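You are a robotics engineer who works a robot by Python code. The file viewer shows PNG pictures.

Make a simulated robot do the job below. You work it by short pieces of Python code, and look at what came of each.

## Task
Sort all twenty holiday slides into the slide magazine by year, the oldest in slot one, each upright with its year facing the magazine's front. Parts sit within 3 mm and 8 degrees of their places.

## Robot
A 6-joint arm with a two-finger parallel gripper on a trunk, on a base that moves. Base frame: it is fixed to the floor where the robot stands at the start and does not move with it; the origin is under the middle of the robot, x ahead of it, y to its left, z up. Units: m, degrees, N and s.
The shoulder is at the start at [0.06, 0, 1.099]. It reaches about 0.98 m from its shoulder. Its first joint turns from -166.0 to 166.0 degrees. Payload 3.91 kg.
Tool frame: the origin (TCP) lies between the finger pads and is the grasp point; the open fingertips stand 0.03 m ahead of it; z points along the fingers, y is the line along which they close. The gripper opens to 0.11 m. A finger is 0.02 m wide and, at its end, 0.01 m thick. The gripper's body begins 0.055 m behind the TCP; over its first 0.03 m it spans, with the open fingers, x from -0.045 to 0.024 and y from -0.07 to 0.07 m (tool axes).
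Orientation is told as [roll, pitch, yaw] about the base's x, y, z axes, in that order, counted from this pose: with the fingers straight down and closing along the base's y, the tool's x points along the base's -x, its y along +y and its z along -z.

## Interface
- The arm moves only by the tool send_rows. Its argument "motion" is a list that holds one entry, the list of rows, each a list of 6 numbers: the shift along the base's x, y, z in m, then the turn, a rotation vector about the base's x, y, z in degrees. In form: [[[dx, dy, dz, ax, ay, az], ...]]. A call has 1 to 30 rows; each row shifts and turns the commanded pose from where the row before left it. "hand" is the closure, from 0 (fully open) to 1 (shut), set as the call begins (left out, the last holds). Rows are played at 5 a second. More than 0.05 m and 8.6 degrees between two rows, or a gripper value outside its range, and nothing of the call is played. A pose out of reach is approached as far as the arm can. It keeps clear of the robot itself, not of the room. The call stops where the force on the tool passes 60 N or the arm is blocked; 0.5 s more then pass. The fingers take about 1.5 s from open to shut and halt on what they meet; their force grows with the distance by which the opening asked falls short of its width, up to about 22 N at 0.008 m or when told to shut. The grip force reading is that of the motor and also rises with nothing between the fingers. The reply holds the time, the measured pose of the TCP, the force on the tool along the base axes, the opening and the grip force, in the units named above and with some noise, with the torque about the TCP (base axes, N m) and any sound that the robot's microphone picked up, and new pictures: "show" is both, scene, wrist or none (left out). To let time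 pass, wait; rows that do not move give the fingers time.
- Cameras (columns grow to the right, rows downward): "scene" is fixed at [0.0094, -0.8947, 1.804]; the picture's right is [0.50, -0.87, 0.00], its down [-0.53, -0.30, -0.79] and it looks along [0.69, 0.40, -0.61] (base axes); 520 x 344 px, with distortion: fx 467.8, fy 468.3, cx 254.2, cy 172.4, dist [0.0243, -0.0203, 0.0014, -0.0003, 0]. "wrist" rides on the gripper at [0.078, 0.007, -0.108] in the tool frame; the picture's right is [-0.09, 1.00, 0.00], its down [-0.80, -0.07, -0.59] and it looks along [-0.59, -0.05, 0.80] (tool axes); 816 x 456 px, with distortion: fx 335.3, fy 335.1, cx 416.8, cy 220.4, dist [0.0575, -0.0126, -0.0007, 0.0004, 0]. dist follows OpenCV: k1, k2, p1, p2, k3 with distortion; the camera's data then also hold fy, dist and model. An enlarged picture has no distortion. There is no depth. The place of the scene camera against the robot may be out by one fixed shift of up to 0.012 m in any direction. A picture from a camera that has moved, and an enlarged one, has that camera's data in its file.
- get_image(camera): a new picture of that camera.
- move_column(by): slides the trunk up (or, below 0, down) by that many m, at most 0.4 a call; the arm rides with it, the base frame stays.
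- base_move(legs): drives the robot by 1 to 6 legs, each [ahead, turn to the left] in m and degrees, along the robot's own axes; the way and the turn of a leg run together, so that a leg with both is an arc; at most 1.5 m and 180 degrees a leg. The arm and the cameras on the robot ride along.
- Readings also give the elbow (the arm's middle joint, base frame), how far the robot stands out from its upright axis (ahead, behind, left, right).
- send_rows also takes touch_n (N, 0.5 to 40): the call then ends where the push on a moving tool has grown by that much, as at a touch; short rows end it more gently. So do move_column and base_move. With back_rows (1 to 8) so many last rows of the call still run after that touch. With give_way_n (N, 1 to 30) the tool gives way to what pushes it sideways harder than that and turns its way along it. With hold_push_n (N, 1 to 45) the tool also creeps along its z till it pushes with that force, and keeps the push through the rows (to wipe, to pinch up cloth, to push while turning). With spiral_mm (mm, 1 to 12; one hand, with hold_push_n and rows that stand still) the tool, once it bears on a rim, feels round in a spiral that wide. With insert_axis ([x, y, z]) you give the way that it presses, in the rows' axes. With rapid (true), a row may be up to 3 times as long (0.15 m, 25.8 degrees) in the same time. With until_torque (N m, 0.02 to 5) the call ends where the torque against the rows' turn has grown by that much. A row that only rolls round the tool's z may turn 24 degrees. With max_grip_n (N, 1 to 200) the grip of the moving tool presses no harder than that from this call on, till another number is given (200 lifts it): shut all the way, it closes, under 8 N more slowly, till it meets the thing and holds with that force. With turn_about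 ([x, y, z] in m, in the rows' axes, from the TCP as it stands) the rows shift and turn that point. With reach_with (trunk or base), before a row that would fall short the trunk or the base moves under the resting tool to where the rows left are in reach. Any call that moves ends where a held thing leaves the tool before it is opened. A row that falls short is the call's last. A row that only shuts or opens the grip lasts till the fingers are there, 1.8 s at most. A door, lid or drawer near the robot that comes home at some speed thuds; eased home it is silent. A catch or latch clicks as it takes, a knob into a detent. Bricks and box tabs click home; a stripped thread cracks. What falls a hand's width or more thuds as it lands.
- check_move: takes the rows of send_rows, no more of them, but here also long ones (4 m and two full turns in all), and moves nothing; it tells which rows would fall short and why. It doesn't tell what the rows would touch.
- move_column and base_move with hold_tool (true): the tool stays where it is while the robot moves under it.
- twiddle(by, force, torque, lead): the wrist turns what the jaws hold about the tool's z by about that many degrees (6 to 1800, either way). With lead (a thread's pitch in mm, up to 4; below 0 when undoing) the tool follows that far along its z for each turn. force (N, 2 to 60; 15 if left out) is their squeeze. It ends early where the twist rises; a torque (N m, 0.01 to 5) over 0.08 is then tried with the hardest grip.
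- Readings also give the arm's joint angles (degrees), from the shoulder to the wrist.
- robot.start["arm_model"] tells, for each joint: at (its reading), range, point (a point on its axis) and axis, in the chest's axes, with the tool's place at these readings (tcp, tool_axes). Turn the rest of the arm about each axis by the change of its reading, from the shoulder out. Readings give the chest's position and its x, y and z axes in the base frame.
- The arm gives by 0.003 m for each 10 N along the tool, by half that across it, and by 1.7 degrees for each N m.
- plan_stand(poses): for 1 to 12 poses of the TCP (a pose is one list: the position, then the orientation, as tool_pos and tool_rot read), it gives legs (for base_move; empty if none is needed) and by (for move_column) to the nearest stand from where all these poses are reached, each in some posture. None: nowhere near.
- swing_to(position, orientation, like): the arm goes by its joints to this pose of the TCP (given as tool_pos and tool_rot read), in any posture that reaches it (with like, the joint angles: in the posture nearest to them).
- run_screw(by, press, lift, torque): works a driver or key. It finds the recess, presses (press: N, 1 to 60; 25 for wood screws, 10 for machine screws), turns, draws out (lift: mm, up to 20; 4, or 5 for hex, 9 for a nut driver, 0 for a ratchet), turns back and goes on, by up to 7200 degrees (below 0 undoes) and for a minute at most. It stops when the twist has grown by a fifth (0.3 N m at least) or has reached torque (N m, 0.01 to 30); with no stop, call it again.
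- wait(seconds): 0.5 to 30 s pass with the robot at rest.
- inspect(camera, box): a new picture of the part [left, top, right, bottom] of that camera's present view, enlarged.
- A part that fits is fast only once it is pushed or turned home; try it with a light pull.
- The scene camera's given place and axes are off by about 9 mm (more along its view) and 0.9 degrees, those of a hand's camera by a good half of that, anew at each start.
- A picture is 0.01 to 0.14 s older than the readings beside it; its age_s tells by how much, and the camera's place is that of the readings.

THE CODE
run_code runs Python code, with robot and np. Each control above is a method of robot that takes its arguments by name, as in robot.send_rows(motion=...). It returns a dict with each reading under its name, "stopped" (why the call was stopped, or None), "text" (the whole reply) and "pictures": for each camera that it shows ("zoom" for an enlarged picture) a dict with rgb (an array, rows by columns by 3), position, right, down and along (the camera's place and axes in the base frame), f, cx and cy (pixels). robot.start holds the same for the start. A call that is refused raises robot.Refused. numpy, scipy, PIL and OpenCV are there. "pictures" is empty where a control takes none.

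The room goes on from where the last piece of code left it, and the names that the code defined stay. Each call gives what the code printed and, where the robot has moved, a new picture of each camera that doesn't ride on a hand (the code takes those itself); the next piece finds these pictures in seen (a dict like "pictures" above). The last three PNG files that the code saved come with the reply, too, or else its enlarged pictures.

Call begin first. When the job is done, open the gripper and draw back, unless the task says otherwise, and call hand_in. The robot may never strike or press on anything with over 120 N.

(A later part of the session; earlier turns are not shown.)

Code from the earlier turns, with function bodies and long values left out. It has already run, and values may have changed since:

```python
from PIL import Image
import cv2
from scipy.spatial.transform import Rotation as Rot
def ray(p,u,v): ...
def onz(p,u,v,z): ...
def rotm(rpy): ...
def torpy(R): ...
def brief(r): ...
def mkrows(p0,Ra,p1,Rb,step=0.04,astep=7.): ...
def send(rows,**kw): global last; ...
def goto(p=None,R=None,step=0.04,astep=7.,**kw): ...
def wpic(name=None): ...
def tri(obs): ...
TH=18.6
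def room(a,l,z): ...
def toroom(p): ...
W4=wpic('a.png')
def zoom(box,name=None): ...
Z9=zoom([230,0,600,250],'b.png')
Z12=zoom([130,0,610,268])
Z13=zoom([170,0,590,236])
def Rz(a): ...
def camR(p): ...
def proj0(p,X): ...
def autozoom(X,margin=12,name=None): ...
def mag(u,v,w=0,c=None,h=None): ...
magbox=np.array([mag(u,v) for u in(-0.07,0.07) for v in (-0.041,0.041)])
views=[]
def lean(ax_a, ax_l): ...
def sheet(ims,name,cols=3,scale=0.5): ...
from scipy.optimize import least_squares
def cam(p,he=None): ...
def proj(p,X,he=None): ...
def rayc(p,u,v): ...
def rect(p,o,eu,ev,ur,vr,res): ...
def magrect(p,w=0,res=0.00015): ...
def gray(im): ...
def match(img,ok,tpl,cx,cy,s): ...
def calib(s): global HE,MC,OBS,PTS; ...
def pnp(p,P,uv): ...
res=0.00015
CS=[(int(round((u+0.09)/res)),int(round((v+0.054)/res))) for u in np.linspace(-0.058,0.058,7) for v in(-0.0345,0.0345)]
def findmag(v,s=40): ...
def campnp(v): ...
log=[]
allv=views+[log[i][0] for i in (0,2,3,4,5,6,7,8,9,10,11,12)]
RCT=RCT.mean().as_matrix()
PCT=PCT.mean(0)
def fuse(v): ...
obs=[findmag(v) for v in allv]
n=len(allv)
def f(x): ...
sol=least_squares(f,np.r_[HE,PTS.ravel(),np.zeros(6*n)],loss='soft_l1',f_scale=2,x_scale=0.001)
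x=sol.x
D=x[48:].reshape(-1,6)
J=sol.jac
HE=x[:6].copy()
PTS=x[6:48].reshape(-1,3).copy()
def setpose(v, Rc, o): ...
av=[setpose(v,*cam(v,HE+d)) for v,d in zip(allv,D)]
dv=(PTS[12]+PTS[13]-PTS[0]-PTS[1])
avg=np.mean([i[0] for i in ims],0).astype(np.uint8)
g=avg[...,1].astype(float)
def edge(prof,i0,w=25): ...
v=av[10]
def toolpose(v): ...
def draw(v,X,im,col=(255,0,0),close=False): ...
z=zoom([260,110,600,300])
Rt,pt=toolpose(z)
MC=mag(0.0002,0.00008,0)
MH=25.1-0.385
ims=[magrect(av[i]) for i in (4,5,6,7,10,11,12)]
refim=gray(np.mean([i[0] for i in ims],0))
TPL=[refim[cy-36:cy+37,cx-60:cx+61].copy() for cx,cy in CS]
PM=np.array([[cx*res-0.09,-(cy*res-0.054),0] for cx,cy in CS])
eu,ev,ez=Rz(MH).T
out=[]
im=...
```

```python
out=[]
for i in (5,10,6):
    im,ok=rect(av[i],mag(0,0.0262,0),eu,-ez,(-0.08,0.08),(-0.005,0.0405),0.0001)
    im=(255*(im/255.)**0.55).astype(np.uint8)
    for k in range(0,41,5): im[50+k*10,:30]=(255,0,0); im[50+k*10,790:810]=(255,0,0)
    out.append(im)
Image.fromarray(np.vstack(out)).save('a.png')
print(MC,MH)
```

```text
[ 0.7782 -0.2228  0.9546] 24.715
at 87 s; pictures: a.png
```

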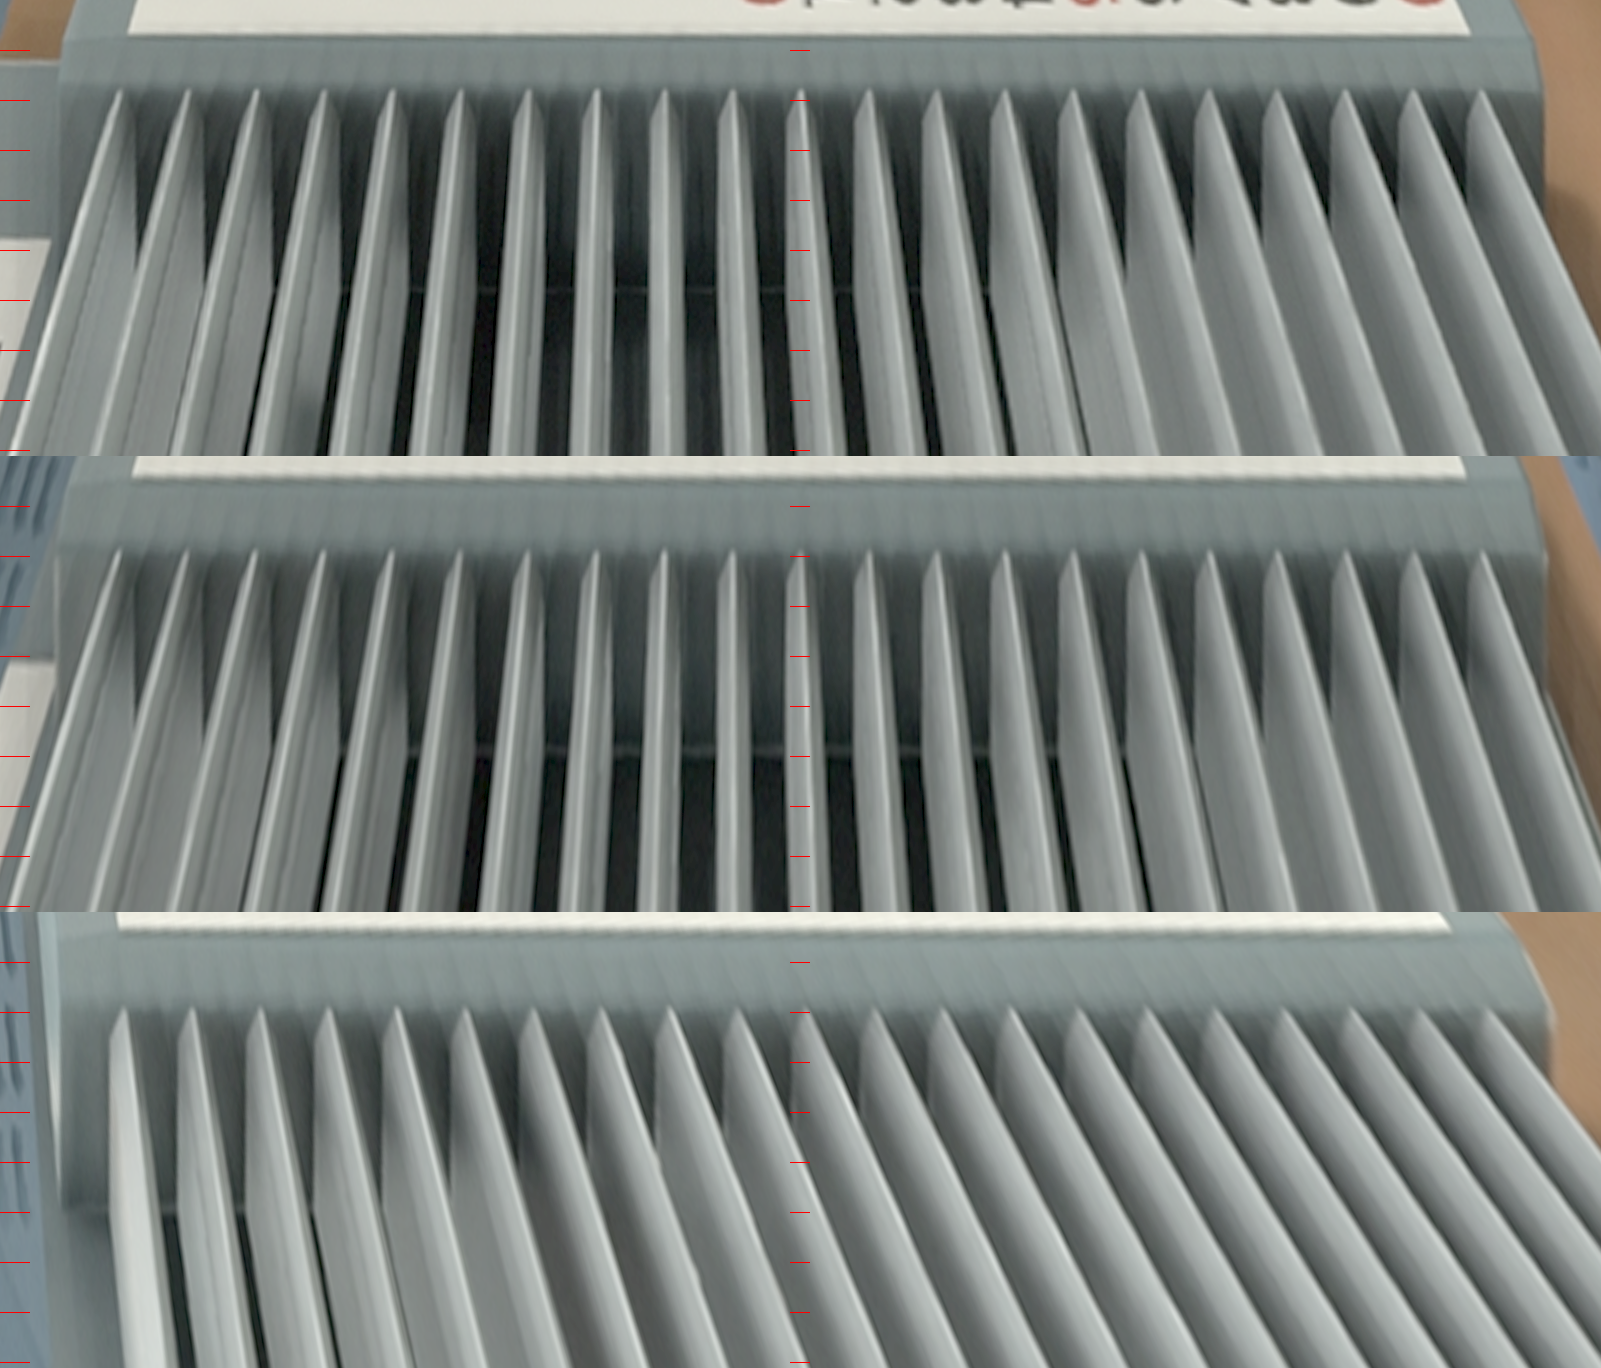

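```python
def tric(obs):
    A=np.zeros((3,3));b=np.zeros(3);rs=[rayc(*o) for o in obs]
    for o,d in rs:
        M=np.eye(3)-np.outer(d,d);A+=M;b+=M@o
    x=np.linalg.solve(A,b);return x,[round(float(np.linalg.norm(np.cross(x-o,d)))*1000,1) for o,d in rs]
fl=lambda u,v:(815-u,452-v)
for n,o in {'1978L':[(Z12,*fl(91,229)),(Z13,*fl(29,365)),(Z9,446,386)],
 '1993L':[(Z12,*fl(228,216)),(Z13,*fl(214,346)),(Z9,438,269)],
 '1974L':[(Z12,*fl(362,205)),(Z13,*fl(392,329)),(Z9,430,113)],
 '1974R':[(Z12,*fl(456,198)),(Z13,*fl(518,318))],
 '1986L':[(Z12,*fl(231,134)),(Z13,*fl(219,219)),(Z9,333,293)],
 '1967L':[(Z12,*fl(350,124)),(Z13,*fl(375,205)),(Z9,304,134)],
 '1972R':[(Z12,*fl(666,100)),(Z13,*fl(784,171))],
 '1983L':[(Z12,*fl(234,68)),(Z13,*fl(222,122)),(Z9,215,321)],
 '1989L':[(Z12,*fl(342,59)),(Z13,*fl(362,110)),(Z9,166,158)],
 '1971L':[(Z12,*fl(70,336)),(Z9,533,361)],
 '1975L':[(Z12,*fl(225,321)),(Z9,538,245)],
 '1987L':[(Z12,*fl(375,307)),(Z9,544,93)]}.items():
    X,e=tric(o);print(n,toroom(X),e)
```

```text
1978L [ 0.6282 -0.7793  0.9989] [0.1, 0.3, 0.2]
1993L [ 0.6282 -0.8488  0.9992] [0.2, 0.3, 0.1]
1974L [ 0.6272 -0.9182  0.9994] [0.3, 0.6, 0.3]
1974R [ 0.6258 -0.9675  0.9999] [0.3, 0.3]
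1986L [ 0.6773 -0.8494  1.017 ] [0.1, 0.2, 0.1]
1967L [ 0.6774 -0.9184  1.0167] [0.2, 0.3, 0.4]
1972R [ 0.6746 -1.1067  1.0171] [0.7, 0.7]
1983L [ 0.7285 -0.8492  1.0328] [0.9, 0.4, 0.6]
1989L [ 0.7274 -0.919   1.0336] [0.4, 0.4, 0.1]
1971L [ 0.5783 -0.7799  0.9819] [0.3, 0.3]
1975L [ 0.5778 -0.8491  0.9823] [0.3, 0.3]
1987L [ 0.5775 -0.918   0.982 ] [0.4, 0.4]
at 87 s; pictures: none, as the robot has not moved
```

```python
r=goto(room(0.66,-0.58,1.16),Rz(0)@rotm([0,0,115]))
r=goto(room(0.68,-0.60,1.18),lean(0,30)@rotm([0,0,115]));last=robot.wait(seconds=0.5)
Pa=wpic('a.png')
r=goto(room(0.62,-0.56,1.22),lean(0,20)@rotm([0,0,100]));last=robot.wait(seconds=0.5)
Pb=wpic('b.png')
```

```text
at 92 s; pictures: scene, a.png, b.png
```

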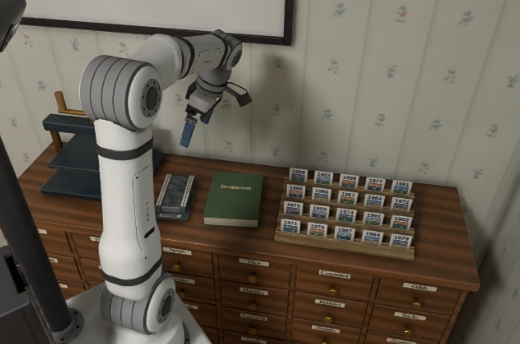

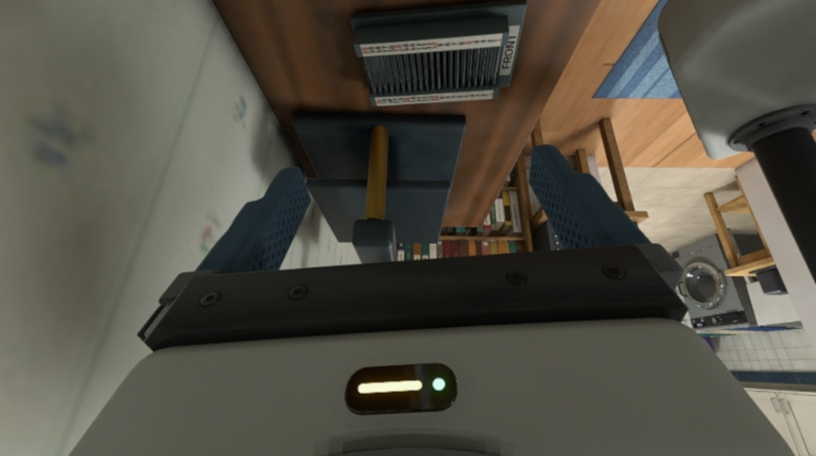

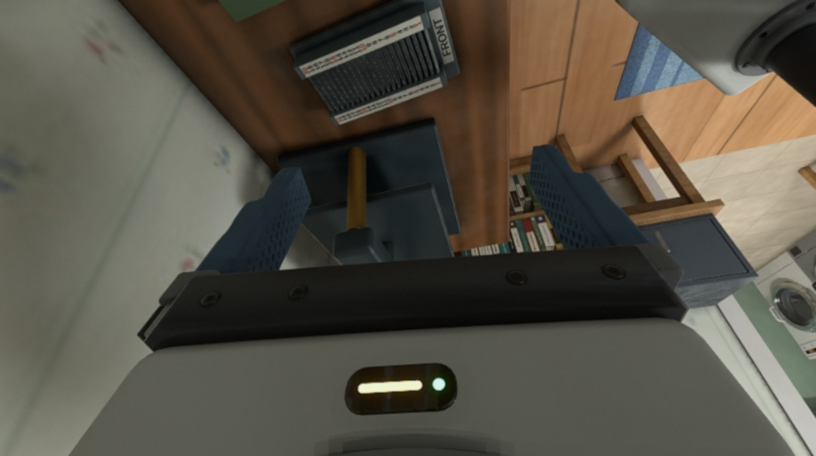

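```python
print('bar top corner',toroom(tric([(Pa,391,241),(Pb,368,245),(W4,608,178)])[0]),toroom(tric([(Pa,391,241),(Pb,368,245)])[0]))
print('bar low corner',toroom(tric([(Pa,390,220),(Pb,369,228)])[0]))
print('slot20',toroom(mag(0.0646,0)))
RH=TH-0.45
YEARS=[[1971,1975,1987,1964,1979],[1978,1993,1974,1991,1962],[1965,1986,1967,1984,1972],[1968,1983,1989,1977,1981]]
ORDER=sorted(y for r_ in YEARS for y in r_);print(ORDER)
def where(y):
    for i in range(4):
        if y in YEARS[i]: return i,YEARS[i].index(y)
def racktop(y):
    i,j=where(y);return room(0.5799+0.050*i-0.00055*j,-0.8045-0.0693*j,0.982+0.0172*i)
RR=rotm([0,0,RH+90])
r=goto(room(0.64,-0.62,1.16),rotm([0,0,112]),hand=0.82)
T=racktop(1993)
r=goto(T+[0,0,0.13],RR);r=goto(T+[0,0,0.045],RR);last=robot.wait(seconds=0.5);brief(last)
def look(box,name=None):
    z=zoom(box,name);z['tool_pos']=np.array(last['tool_pos']);z['tool_rot']=np.array(last['tool_rot']);return fuse(z)
z=look([270,80,550,236]);im=z['rgb'].copy()
ru,rv,_=Rz(RH).T
draw(z,np.array([T+ru*a+rv*b for a,b in[(-.0016,-.025),(.0016,-.025),(.0016,.025),(-.0016,.025)]]),im,close=True)
Image.fromarray(im).save('a.png');wpic('b.png')
```

```text
bar top corner [ 0.7087 -0.3636  1.1081] [ 0.7115 -0.363   1.11  ]
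bar low corner [ 0.7149 -0.3491  1.0776]
slot20 [ 0.7307 -0.4524  0.9546]
[1962, 1964, 1965, 1967, 1968, 1971, 1972, 1974, 1975, 1977, 1978, 1979, 1981, 1983, 1984, 1986, 1987, 1989, 1991, 1993]
t 96.6 pos [0.8737, -0.6298, 1.0441] rot [0.2, 0.0, 107.9] F [0.2, -0.3, 0.5] gap 0.0193 grip 0.0 stop None
at 97 s; pictures: scene, a.png, b.png
```

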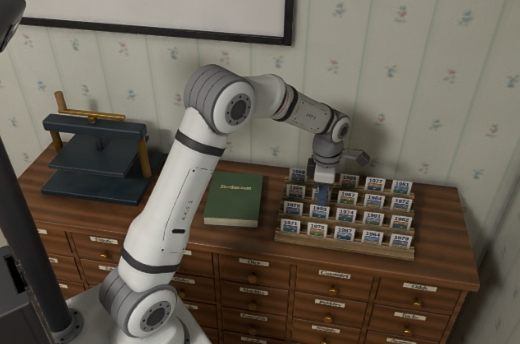

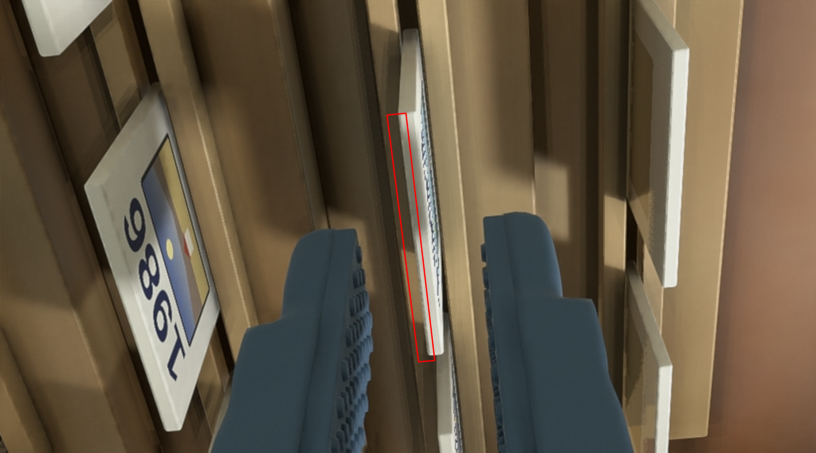

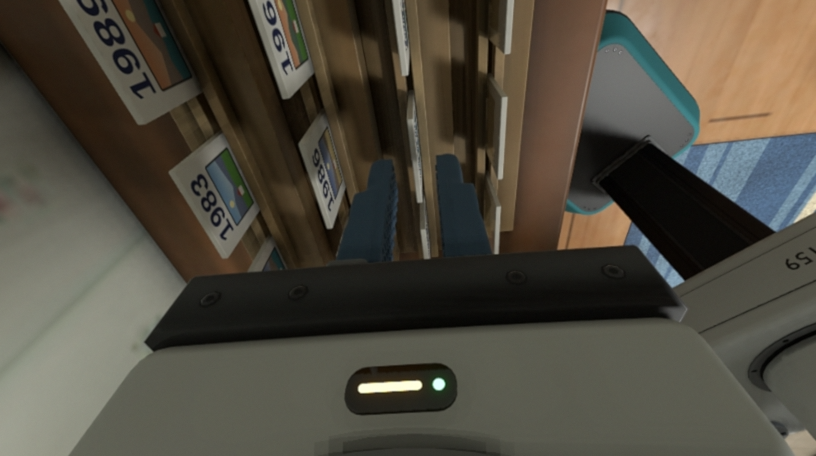

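```python
z=look([345,80,485,215]);Image.fromarray(z['rgb']).save('b.png');print(z['rgb'].shape,z['f'])
im,ok=rect(z,T,rv,ru,(-0.045,0.035),(-0.01,0.01),0.00005)
Image.fromarray(im).save('a.png')
print(im[100:260:6,800]);print(im[160,340:460:8]);print(im[160,1320:1440:8])
```

```text
(453, 816, 3) 1135.5
[[158 160 156]
 [ 76  89  86]
 [188 201 185]
 [189 198 198]
 [138 140 146]
 [191 193 190]
 [190 189 178]
 [152 151 138]
 [135 135 121]
 [128 126 112]
 [120 118 103]
 [116 114 100]
 [114 113  99]
 [112 111  97]
 [112 111  96]
 [122 119 104]
 [ 69  61  47]
 [ 66  57  41]
 [ 68  59  42]
 [ 68  58  42]
 [ 69  58  42]
 [ 68  58  41]
 [ 73  63  44]
 [ 74  64  44]
 [ 75  63  43]
 [ 69  58  42]
 [ 29  22  13]]
[[147 138 115]
 [148 139 116]
 [150 142 117]
 [152 144 120]
 [152 144 120]
 [152 144 121]
 [153 146 122]
 [149 145 126]
 [193 192 176]
 [204 203 188]
 [204 203 187]
 [201 199 184]
 [196 194 179]
 [191 190 175]
 [182 181 167]]
[[207 205 191]
 [205 203 191]
 [207 206 192]
 [207 206 193]
 [205 205 191]
 [205 205 191]
 [215 214 201]
 [119 115 103]
 [ 70  62  51]
 [ 76  69  56]
 [ 80  73  59]
 [ 82  75  61]
 [ 93  86  72]
 [ 93  85  71]
 [ 97  90  75]]
at 97 s; pictures: b.png, a.png
```

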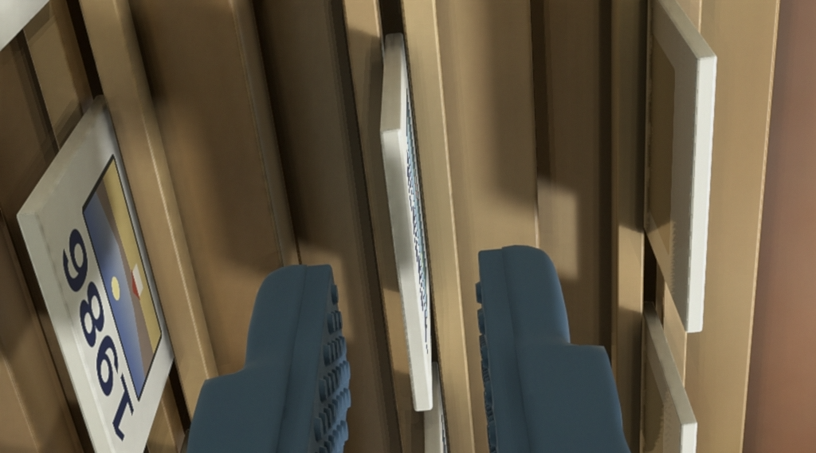

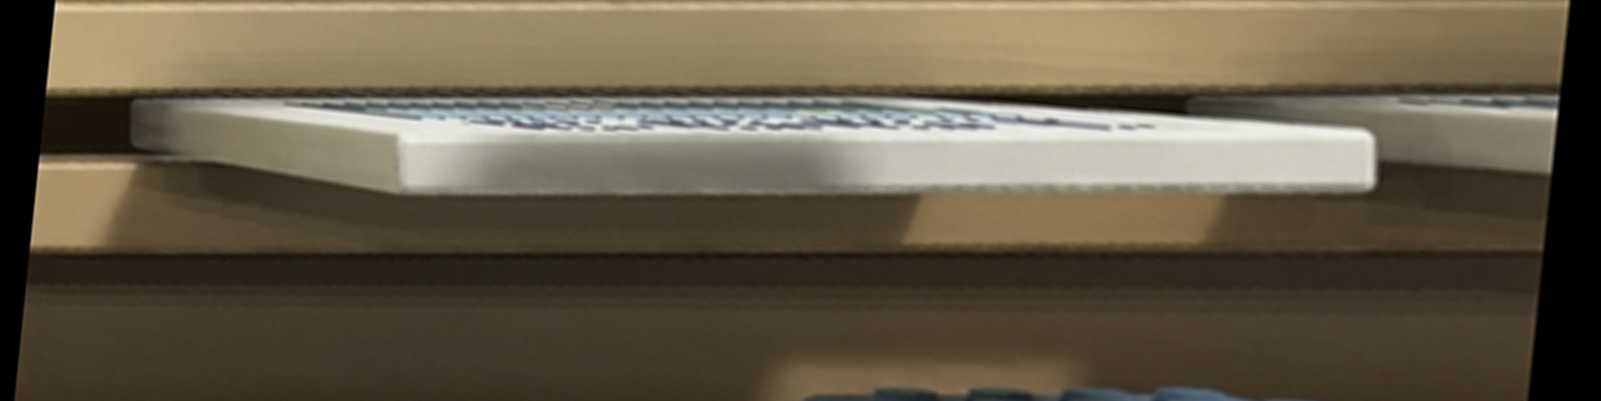

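```python
from scipy.ndimage import gaussian_filter1d as gf
def peak(d,lo,hi):
    lo=int(max(lo,1));hi=int(min(hi,len(d)-1));k=lo+int(d[lo:hi].argmax())
    den=d[k-1]-2*d[k]+d[k+1]
    return k+(0.5*(d[k-1]-d[k+1])/den if den<0 else 0),d[k]
def findtop(z,T):
    s=0.00005
    im,ok=rect(z,T,rv,ru,(-0.045,0.035),(-0.01,0.01),s);b=np.log(im[...,2].astype(float)+15)
    es=[]
    for c in range(480,1330,70):
        pr=gf(b[:,c-30:c+30].mean(1),2);es.append((c,peak(-np.gradient(pr),140,330)[0]))
    es=np.array(es);k=np.polyfit(es[:,0],es[:,1],1);rs=es[:,1]-np.polyval(k,es[:,0])
    e=int(np.polyval(k,1380));pr=gf(b[e-42:e-14].mean(0),2);far,fs=peak(-np.gradient(pr),1320,1470)
    e=int(np.polyval(k,400));pr=gf(b[e-42:e-14].mean(0),2);near,ns=peak(np.abs(np.gradient(pr)),far-1000,far-955)
    u=np.polyval(k,900)*s-0.01-0.0015;vn=near*s-0.045;vf=far*s-0.045
    vis=im.copy();cv2.line(vis,(400,int(np.polyval(k,400))),(1400,int(np.polyval(k,1400))),(255,0,0),1)
    for c in(near,far):cv2.line(vis,(int(c),100),(int(c),300),(255,0,0),1)
    return dict(u=u,vn=vn,vf=vf,ang=-np.degrees(k[0]),rms=rs.std()*s,fs=fs,ns=ns,vis=vis)
def rel(z,p,R=None,step=0.01,**kw):
    Rt,pt=toolpose(z)
    return send(mkrows(pt,Rt,p,Rt if R is None else R,step,3.),**kw)
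ft=findtop(z,T);print({k:v for k,v in ft.items() if k!='vis'})
GD=0.007
G=T+ru*ft['u']+rv*(-0.0003)
r=rel(z,G+[0,0,0.030-GD],RR,touch_n=4);brief(r)
last=robot.wait(seconds=0.5)
z=look([345,80,485,215]);Rt,pt=toolpose(z)
T2=pt+Rt@[0,0,0.030-GD];ft=findtop(z,T2);print({k:v for k,v in ft.items() if k!='vis'})
Image.fromarray(ft['vis']).save('a.png');Image.fromarray(z['rgb']).save('b.png')
```

```text
{'u': np.float64(-0.0007117602030995156), 'vn': np.float64(-0.02504698036656636), 'vf': np.float64(0.02331528055338042), 'ang': np.float64(-2.147866634008577), 'rms': np.float64(0.001274697108231279), 'fs': np.float64(0.01551274018810389), 'ns': np.float64(0.041404128748951496)}
t 97.9 pos [0.8737, -0.6276, 1.0207] rot [-0.4, -0.1, 107.9] F [0.5, -0.2, 0.0] gap 0.0193 grip 0.1 stop None
{'u': np.float64(0.00021805596821968106), 'vn': np.float64(-0.026951678984191912), 'vf': 0.021000000000000005, 'ang': np.float64(3.4836651551549465), 'rms': np.float64(0.002132609762131279), 'fs': np.float64(-0.0), 'ns': np.float64(0.002195122053702203)}
at 98 s; pictures: scene, a.png, b.png
```

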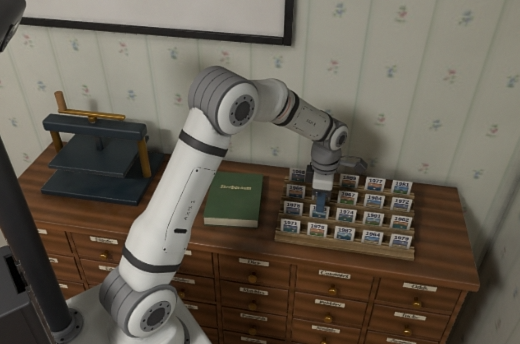

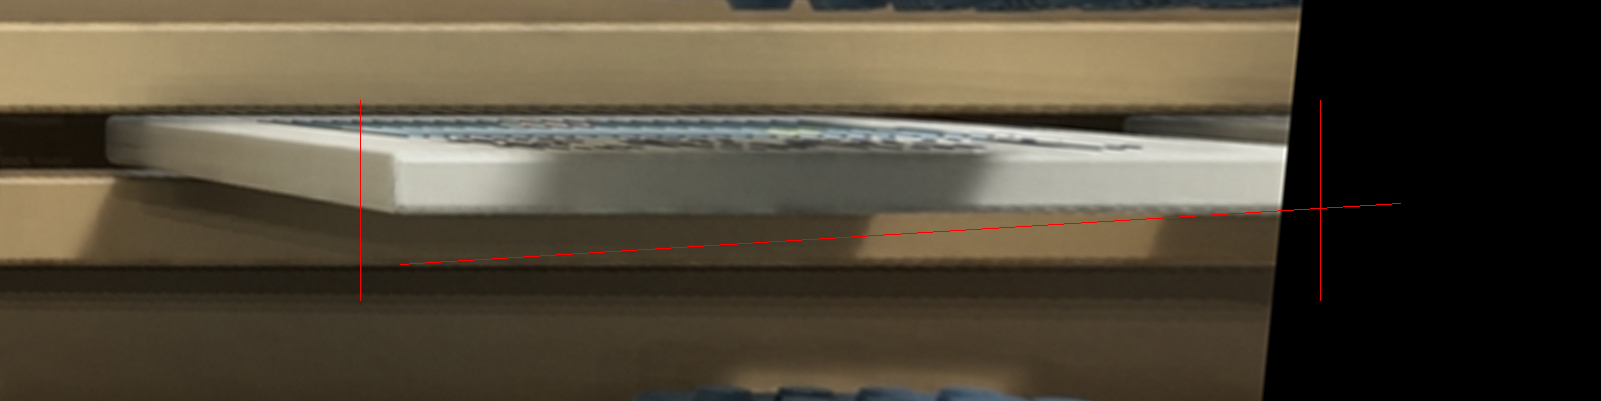

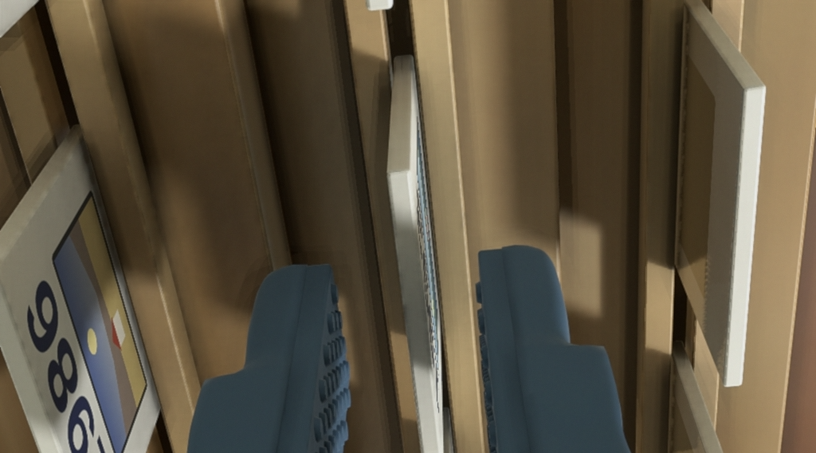

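```python
def white(im):
    f=im.astype(float);return f[...,2]-0.70*f[...,0]
def robustline(es):
    k=np.polyfit(es[:,0],es[:,1],1)
    from scipy.stats import siegelslopes
    k=np.array(siegelslopes(es[:,1],es[:,0]));rs=es[:,1]-np.polyval(k,es[:,0]);g=abs(rs)<4
    if g.sum()>=3:k=np.polyfit(es[g,0],es[g,1],1)
    return k,g.mean()
def findtop(z,T):
    s=0.00005
    im,ok=rect(z,T,rv,ru,(-0.045,0.035),(-0.01,0.01),s);b=np.log(im[...,2].astype(float)+15);w=np.clip(white(im),0,18)
    es=[]
    for c in range(480,1330,50):
        p0=peak(-np.gradient(gf(w[:,c-25:c+25].mean(1),3)),150,310)[0]
        es.append((c,peak(-np.gradient(gf(b[:,c-25:c+25].mean(1),2)),p0-10,p0+10)[0]))
    k,q=robustline(np.array(es))
    e=int(np.polyval(k,1380));pr=gf(b[e-40:e-12].mean(0),2);far,fs=peak(-np.gradient(pr),1320,1480)
    e=int(np.polyval(k,400));pr=gf(b[e-40:e-12].mean(0),2);near,ns=peak(np.abs(np.gradient(pr)),far-1012,far-960)
    u=np.polyval(k,900)*s-0.01-0.0015;vn=near*s-0.045;vf=far*s-0.045
    vis=im.copy();cv2.line(vis,(400,int(np.polyval(k,400))),(1400,int(np.polyval(k,1400))),(255,0,0),1)
    for c in(near,far):cv2.line(vis,(int(c),100),(int(c),300),(255,0,0),1)
    return dict(u=u,vn=vn,vf=vf,ang=-np.degrees(k[0]),q=q,fs=fs,ns=ns,vis=vis)
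def show(d): return {k:(round(float(v)*(1000 if k in('u','vn','vf','v','x','y','z') else 1),2)) for k,v in d.items() if np.isscalar(v)}
z=look([345,90,485,240]);Rt,pt=toolpose(z);print(torpy(Rt),toroom(pt))
T2=pt+Rt@[0,0,0.030-GD];ft=findtop(z,T2);print(show(ft))
Image.fromarray(ft['vis']).save('a.png')
```

```text
[ -0.2541   0.0569 107.7656] [ 0.6279 -0.8734  1.0214]
{'u': -0.82, 'vn': -25.34, 'vf': 23.52, 'ang': -0.07, 'q': 0.65, 'fs': 0.17, 'ns': 0.04}
at 98 s; pictures: a.png
```

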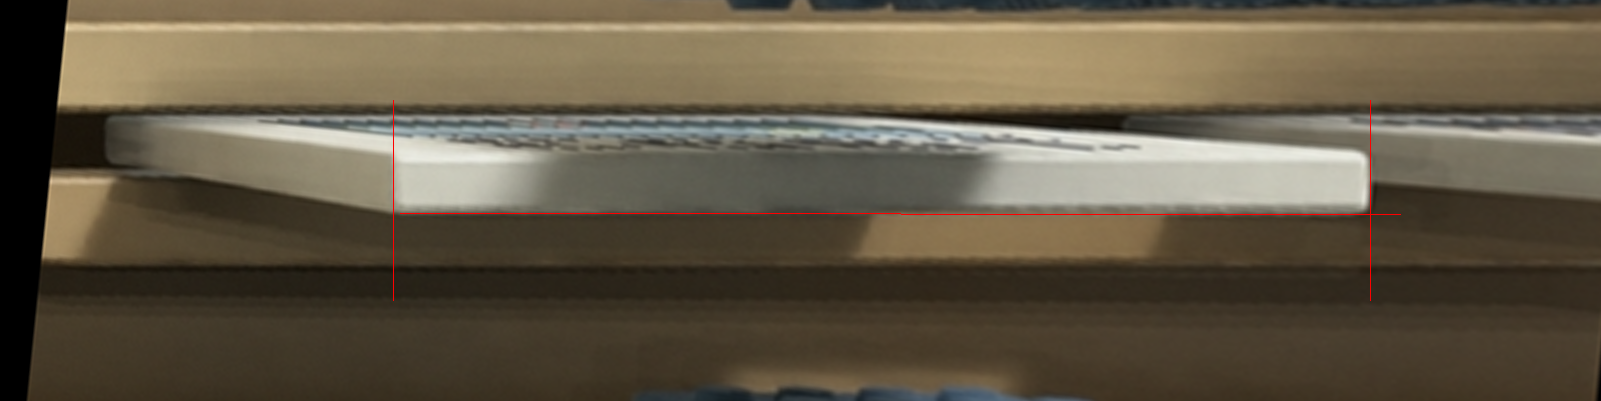

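```python
r=rel(z,pt+ru*ft['u']-rv*0.0004,RR);last=robot.wait(seconds=0.5)
z=look([345,90,485,240]);Rt,pt=toolpose(z);print(torpy(Rt),toroom(pt))
ft=findtop(z,pt+Rt@[0,0,0.030-GD]);print(show(ft))
r=send([[0]*6],hand=1.0,max_grip_n=12);brief(r)
last=robot.wait(seconds=0.5);brief(last)
za=look([345,90,485,200],'a.png')
r=send([[0,0,0.005,0,0,0]]*4+[[0,0,0.02,0,0,0]]*2);brief(r)
last=robot.wait(seconds=0.5);brief(last)
zb=look([345,90,485,200],'b.png')
```

```text
[ -0.2785   0.0202 108.1939] [ 0.6278 -0.8724  1.0229]
{'u': -0.15, 'vn': -25.91, 'vf': 22.79, 'ang': -0.17, 'q': 0.65, 'fs': 0.17, 'ns': 0.04}
t 100.6 pos [0.8734, -0.626, 1.0234] rot [-0.3, -0.1, 108.5] F [0.5, -0.4, 0.2] gap 0.0025 grip 21.6 stop None
t 101.1 pos [0.8734, -0.626, 1.0234] rot [-0.2, -0.1, 108.5] F [0.5, -0.4, 1.3] gap 0.0025 grip 11.3 stop None
t 102.8 pos [0.8708, -0.6282, 1.0842] rot [-0.3, -0.1, 108.5] F [-0.2, -0.5, -0.5] gap 0.0025 grip 10.6 stop None
t 103.3 pos [0.8707, -0.6281, 1.0838] rot [-0.3, -0.1, 108.5] F [-0.3, 0.0, -1.0] gap 0.0025 grip 11.9 stop None
at 103 s; pictures: scene, a.png, b.png
```

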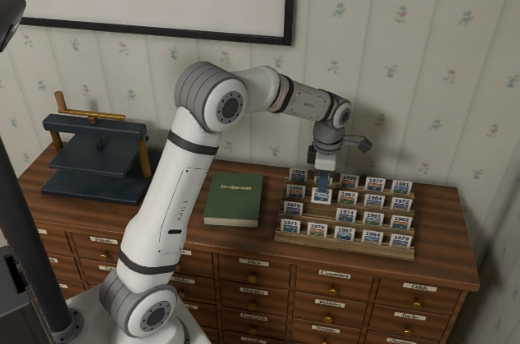

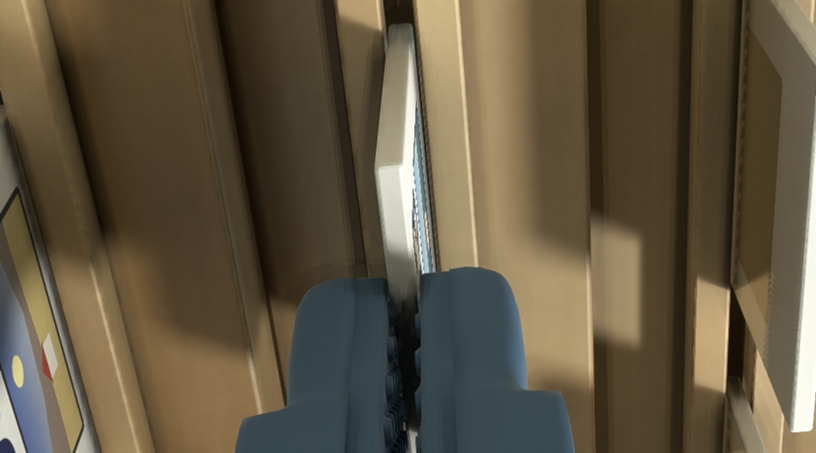

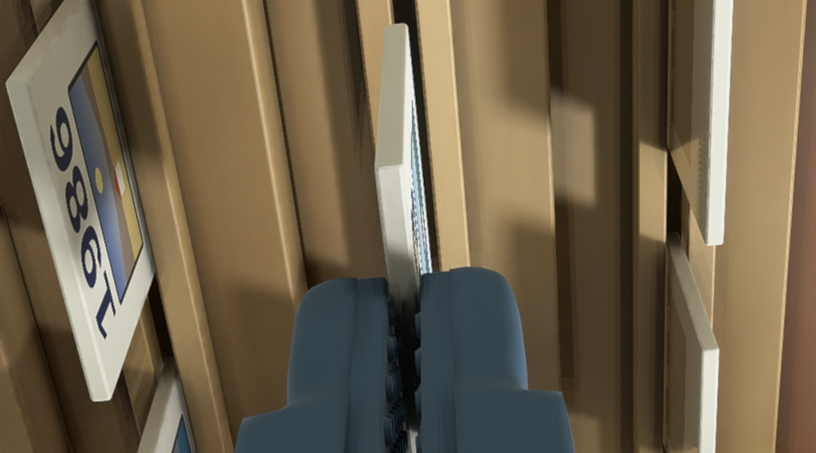

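```python
RM=rotm([0,0,MH+90])
r=goto(np.array(last['tool_pos'])+[0,0,0.055]);
def slotu(k): return (k-10.5)*0.0068
r=goto(mag(slotu(20)-0.02,-0.01,0.175),RM);brief(r)
r=goto(mag(slotu(20),0,0.10),RM);last=robot.wait(seconds=0.5);brief(last)
zh=look([345,90,485,166],'b.png')
Rt,pt=toolpose(zh)
im,ok=rect(zh,pt+Rt@[0.025,0,0],Rt[:,2],Rt[:,1],(0.0,0.09),(-0.008,0.008),0.00005)
Image.fromarray(im).save('a.png')
zm=autozoom(magbox,name='c.png')
```

```text
t 106.7 pos [0.8239, -0.2135, 1.1317] rot [0.1, -0.1, 114.7] F [-0.1, 0.3, -0.2] gap 0.0025 grip 10.7 stop None
t 108.2 pos [0.8394, -0.1956, 1.053] rot [0.1, -0.1, 114.7] F [0.1, -0.4, -0.2] gap 0.0025 grip 11.5 stop None
at 108 s; pictures: scene, b.png, a.png, c.png
```

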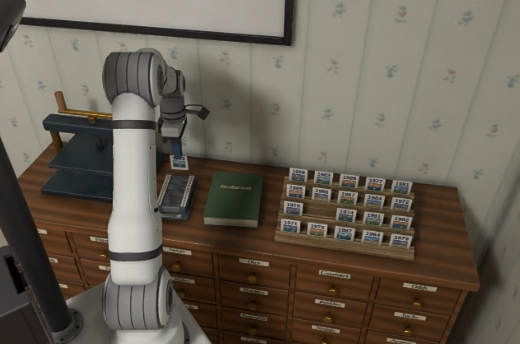

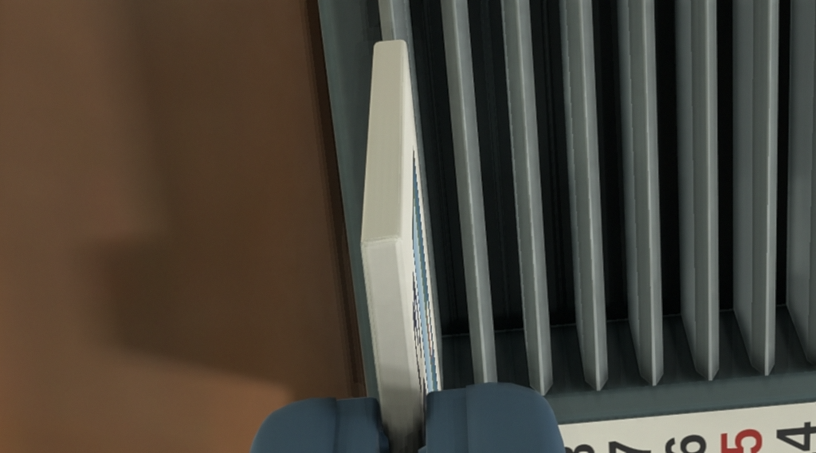

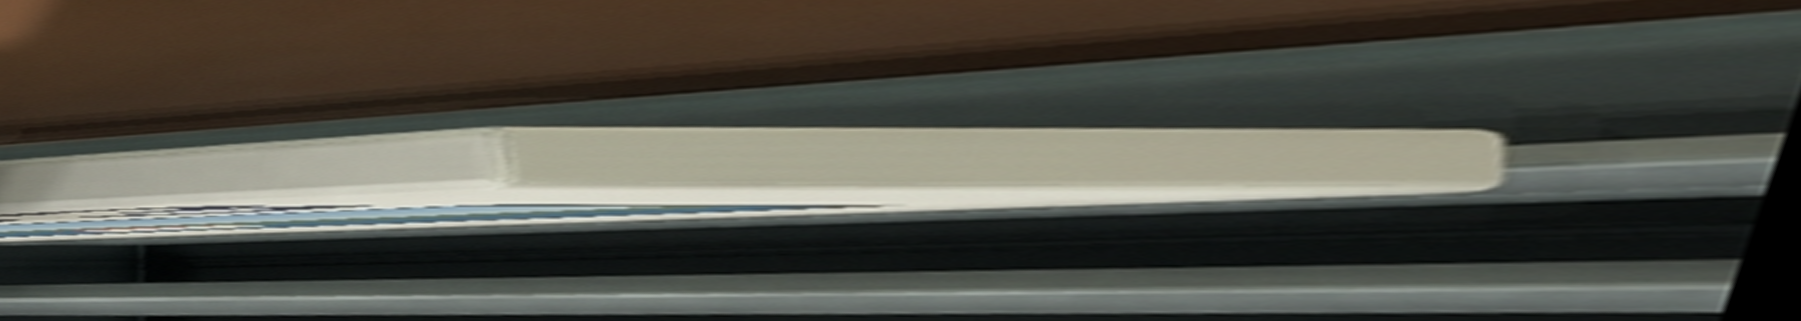

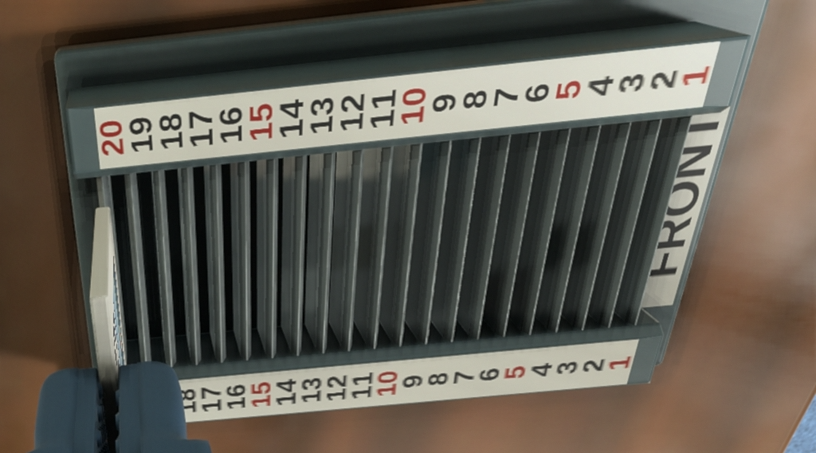

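```python
def locmag(v,s=36,skipfar=None):
    im,ok=magrect(v);g=gray(im);js=[];uv=[]
    for j,(cx,cy) in enumerate(CS):
        m=match(g,ok,TPL[j],cx,cy,s)
        if m and m[2]>0.8:
            js.append(j);uv.append(proj(v,mag(m[0]*res-0.09,-(m[1]*res-0.054)))[0])
    js=np.array(js);uv=np.array(uv)
    def f(x): return ((proj(v,MC+x[:3]+PM[js]@Rz(MH+x[3]*1000).T)-uv)/v['f']*230).ravel()
    s_=least_squares(f,np.zeros(4),x_scale=0.001,loss='soft_l1',f_scale=0.08)
    return MC+s_.x[:3],MH+s_.x[3]*1000,len(js),float(np.sqrt(np.mean(s_.fun**2)))
def magstate():
    z=fuse(autozoom(magbox,margin=6));c,h,n,e=locmag(z);Rt,pt=toolpose(z)
    return dict(z=z,c=c,h=h,n=n,e=e,Rt=Rt,pt=pt,p=(pt-c)@Rz(h),R=Rz(h).T@Rt)
s0=magstate();print(s0['p']*1000,s0['h'],s0['n'],s0['e'],(s0['c']-MC)*1000)
for lab,nr,kw in [('1row',1,{}),('1row',1,{}),('4row',4,{}),('4row',4,{}),('touch1',1,dict(touch_n=4)),('touch1',1,dict(touch_n=4)),('touch4',4,dict(touch_n=4))]:
    for sg in(1,-1):
        send([[0,0,sg*0.02/nr,0,0,0]]*nr,**kw);t1=last['time_s'];last=robot.wait(seconds=0.5)
        s1=magstate();print(lab,sg,((s1['p']-s0['p']-[0,0,sg*0.02])*1000).round(2),torpy(s1['Rt']).round(2),round(s1['h'],2),s1['n'],round(s1['e'],3),((s1['c']-MC)*1000).round(1));s0=s1
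Image.fromarray(s0['z']['rgb']).save('a.png')
```

```text
[67.2374 -1.0079 98.5462] 24.7594042417651 13 0.029664061186153355 [ 0.4872  0.2925 -0.2682]
1row 1 [ 0.53 -0.37 -0.93] [  0.07  -0.14 114.66] 24.73 13 0.008 [-0.   0.4  0.2]
1row -1 [0.13 1.27 0.86] [  0.07   0.01 114.67] 24.73 13 0.02 [0.6 0.7 0.2]
1row 1 [-0.49 -1.13 -0.91] [  0.05  -0.   114.55] 24.62 13 0.018 [ 1.1 -0.2  0.7]
1row -1 [-1.35 -0.23 -0.76] [  0.2   -0.09 114.71] 24.76 13 0.02 [-0.3  0.1  0.9]
4row 1 [-0.76  0.69  0.79] [  0.06  -0.02 114.75] 24.82 13 0.014 [ 0.3 -0.7 -0.4]
4row -1 [-1.16  0.09 -0.04] [  0.1   -0.05 114.63] 24.69 13 0.016 [ 0.1 -0.  -0. ]
4row 1 [1.33 0.05 0.46] [  0.06  -0.03 114.71] 24.78 13 0.013 [ 0.   0.2 -0. ]
4row -1 [-0.17 -0.22 -0.63] [  0.1   -0.06 114.7 ] 24.77 13 0.012 [-0.4  0.3  0.6]
touch1 1 [-0.37 -0.07  0.43] [  0.09  -0.02 114.69] 24.75 13 0.012 [-0.3 -0.6  0.3]
touch1 -1 [-0.43 -0.17 -0.69] [  0.14  -0.07 114.72] 24.78 13 0.013 [-0.6  0.3 -0.7]
touch1 1 [-0.78  0.91 -0.78] [  0.02  -0.01 114.72] 24.79 13 0.017 [0.2 0.6 0.4]
touch1 -1 [ 0.92 -0.04  0.37] [  0.1   -0.04 114.66] 24.73 13 0.011 [0.  1.5 0.3]
touch4 1 [ 1.82 -0.13  0.44] [  0.16  -0.01 114.57] 24.63 13 0.017 [ 0.  -0.3  1.2]
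touch4 -1 [-0.98  0.59 -0.32] [  0.12  -0.   114.68] 24.73 13 0.02 [-0.3  0.5  0.6]
at 130 s; pictures: scene, a.png
```

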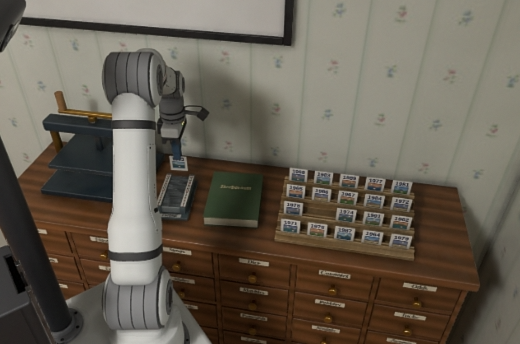

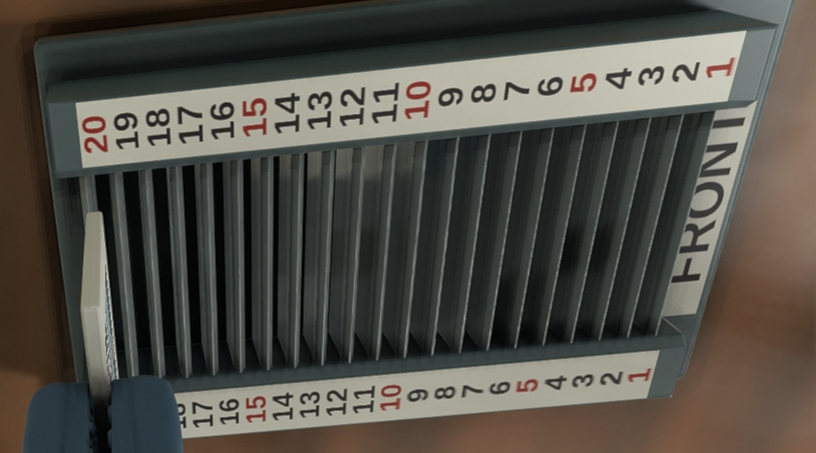

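```python
def inhand(zt):
    z=look([345,90,485,166]);Rt,pt=toolpose(z);s=0.00005
    im,ok=rect(z,pt+Rt@[0.025,0,0],Rt[:,2],Rt[:,1],(0.0,0.09),(-0.008,0.008),s)
    b=np.log(im.astype(float).mean(2)+15)
    es=[]
    for c in range(620,1380,50):
        es.append((c,peak(np.gradient(gf(b[:,c-25:c+25].mean(1),2)),80,175)[0]))
    k,q=robustline(np.array(es))
    cols=np.arange(b.shape[1]);rows=np.polyval(k,cols)
    pr=np.mean([b[(rows+o).astype(int),cols] for o in range(14,46,2)],0)
    zb,bs=peak(-np.gradient(gf(pr,4)),1300,1700)
    ztp,ts=peak(np.abs(np.gradient(gf(pr,6))),zb-1060,zb-940)
    co=Rt.T@(cam(z)[1]-pt)
    sc=lambda zz,za:(zz-co[2])/(za-co[2])
    sb=sc(zt+0.0497,zb*s);st=sc(zt,ztp*s)
    xb=co[0]-(co[0]-0.025)*sb;xt=co[0]-(co[0]-0.025)*st
    yb=co[1]+(np.polyval(k,zb)*s-0.008-co[1])*sb+0.00153;yt=co[1]+(np.polyval(k,ztp)*s-0.008-co[1])*st+0.00153
    vis=im.copy();cv2.line(vis,(500,int(np.polyval(k,500))),(1500,int(np.polyval(k,1500))),(255,0,0),1)
    for c in(zb,ztp):cv2.line(vis,(int(c),80),(int(c),240),(255,0,0),1)
    return dict(B=np.array([xb-0.0249,yb,zt+0.05]),Tp=np.array([xt-0.0249,yt,zt]),q=q,bs=bs,ts=ts,vis=vis,z=z)
H=inhand(0.0245);print(H['B']*1000,H['Tp']*1000,H['q'],H['bs'],H['ts']);Image.fromarray(H['vis']).save('a.png')
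def bottom(s,H): return s['p']+s['R']@H['B']
def step_to(s,H,tgt,turn=False,stepl=0.012,**kw):
    # tgt: wanted place of the slide's bottom middle in magazine axes
    Rw=rotm([0,0,s['h']+90]) if turn else s['Rt']
    p1=s['c']+Rz(s['h'])@np.array(tgt)-Rw@H['B']
    r=send(mkrows(s['pt'],s['Rt'],p1,Rw,stepl,3.),**kw);return r
def settle():
    global last
    last=robot.wait(seconds=0.5)
s=magstate()
tgt=[slotu(20),0,0.004]
for i in range(7):
    e=(np.array(tgt)-bottom(s,H))*1000;print('err',e.round(2),torpy(s['Rt']).round(2),round(s['h'],2),s['n'])
    if i and abs(e[0])<0.3 and abs(e[1])<0.4:break
    r=step_to(s,H,tgt,touch_n=3);
    if r['stopped']:brief(r)
    settle();s=magstate()
Image.fromarray(s['z']['rgb']).save('b.png');zoom([345,80,485,166],'c.png')
```

```text
[ 0.3882 -0.1477 74.5   ] [ 0.3797 -0.0846 24.5   ] 0.9375 0.03403291098980343 0.0050223898822361335
err [ -0.89   0.14 -18.33] [  0.12  -0.   114.68] 24.73 13
err [-0.31 -0.98  0.5 ] [  0.15   0.01 114.62] 24.68 13
err [0.45 0.16 0.61] [  0.08   0.01 114.57] 24.64 12
err [ 0.26  0.17 -1.52] [  0.05  -0.01 114.7 ] 24.77 13
at 134 s; pictures: scene, a.png, b.png, c.png
```

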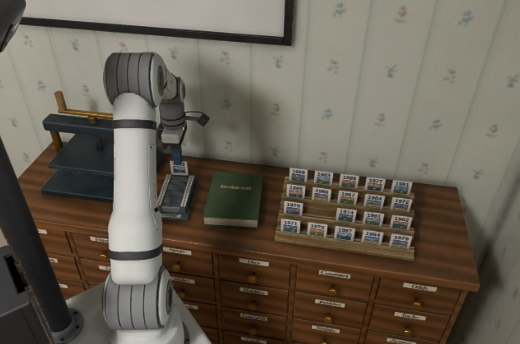

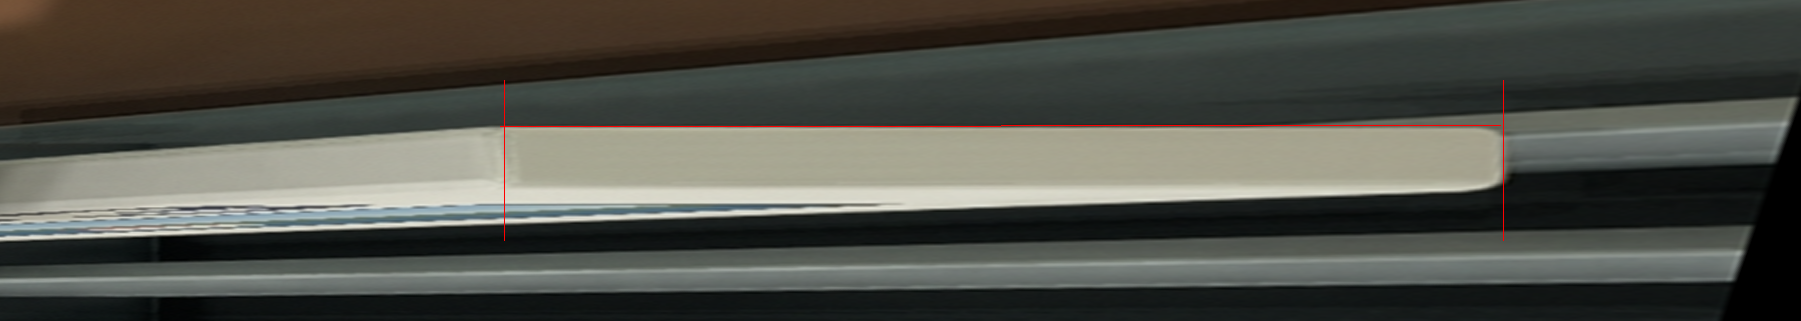

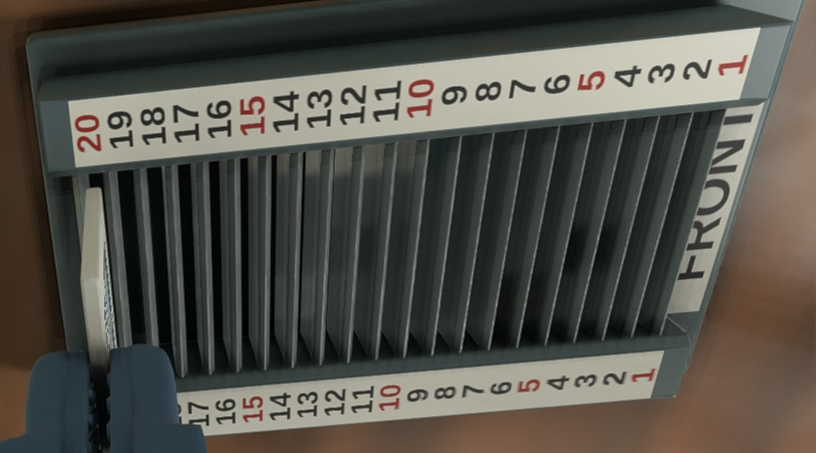

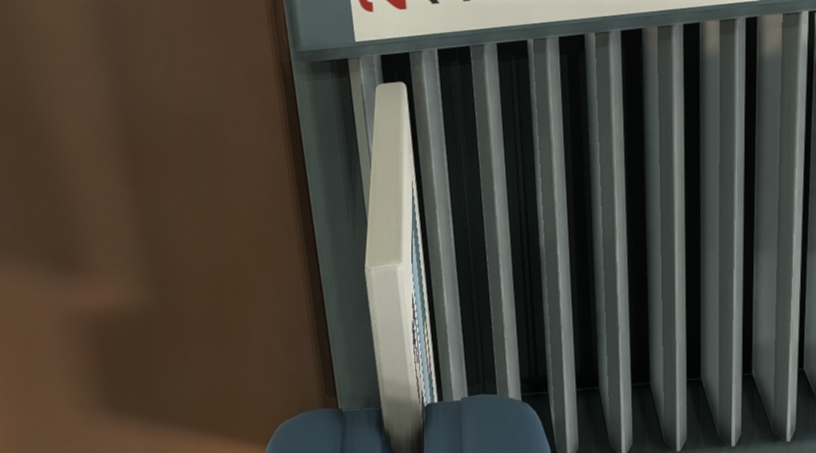

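```python
r=step_to(s,H,[slotu(20),0,-0.016],touch_n=3,stepl=0.004);brief(r)
settle();brief(last);s=magstate();print(bottom(s,H)*1000,slotu(20),(s['c']-MC)*1000,s['h'],s['n'])
zoom([345,80,485,166],'a.png')
r=step_to(s,H,[slotu(20),0,-0.027],touch_n=2.5,stepl=0.001);brief(r)
settle();brief(last);s=magstate();print(bottom(s,H)*1000,slotu(20),(s['c']-MC)*1000,s['h'],s['n'])
zoom([345,80,485,166],'b.png')
H2=inhand(0.0245);print(H2['B']*1000,H2['Tp']*1000);Image.fromarray(H2['vis']).save('c.png')
```

```text
t 135.6 pos [0.8356, -0.1965, 1.0139] rot [0.1, -0.1, 114.7] F [0.9, 0.1, 0.1] gap 0.0025 grip 12.0 stop stopped in row 6: the force on the tool changed by as much as was asked; the commanded pose now lies on the row's line, as far along as the tool got
t 136.1 pos [0.8358, -0.1966, 1.0139] rot [0.1, -0.3, 114.7] F [-1.1, 1.4, 0.5] gap 0.0025 grip 11.3 stop None
[ 64.1281  -0.8865 -14.9476] 0.06459999999999999 [-0.1864  0.1394  0.0633] 24.73162064709854 12
t 138.9 pos [0.8361, -0.1959, 1.0066] rot [0.1, 0.1, 114.8] F [0.3, -0.3, 0.7] gap 0.0025 grip 11.4 stop stopped in row 11: the force on the tool changed by as much as was asked; the commanded pose now lies on the row's line, as far along as the tool got
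t 139.4 pos [0.8361, -0.1959, 1.0066] rot [0.1, 0.1, 114.8] F [-0.3, -0.5, 0.8] gap 0.0025 grip 11.4 stop None
[ 64.7538  -0.9712 -22.1353] 0.06459999999999999 [ 0.1942  0.0798 -0.0682] 24.696000968662712 12
[-0.5454 -0.2595 74.5   ] [ 0.2769 -0.1322 24.5   ]
at 139 s; pictures: scene, a.png, b.png, c.png
```

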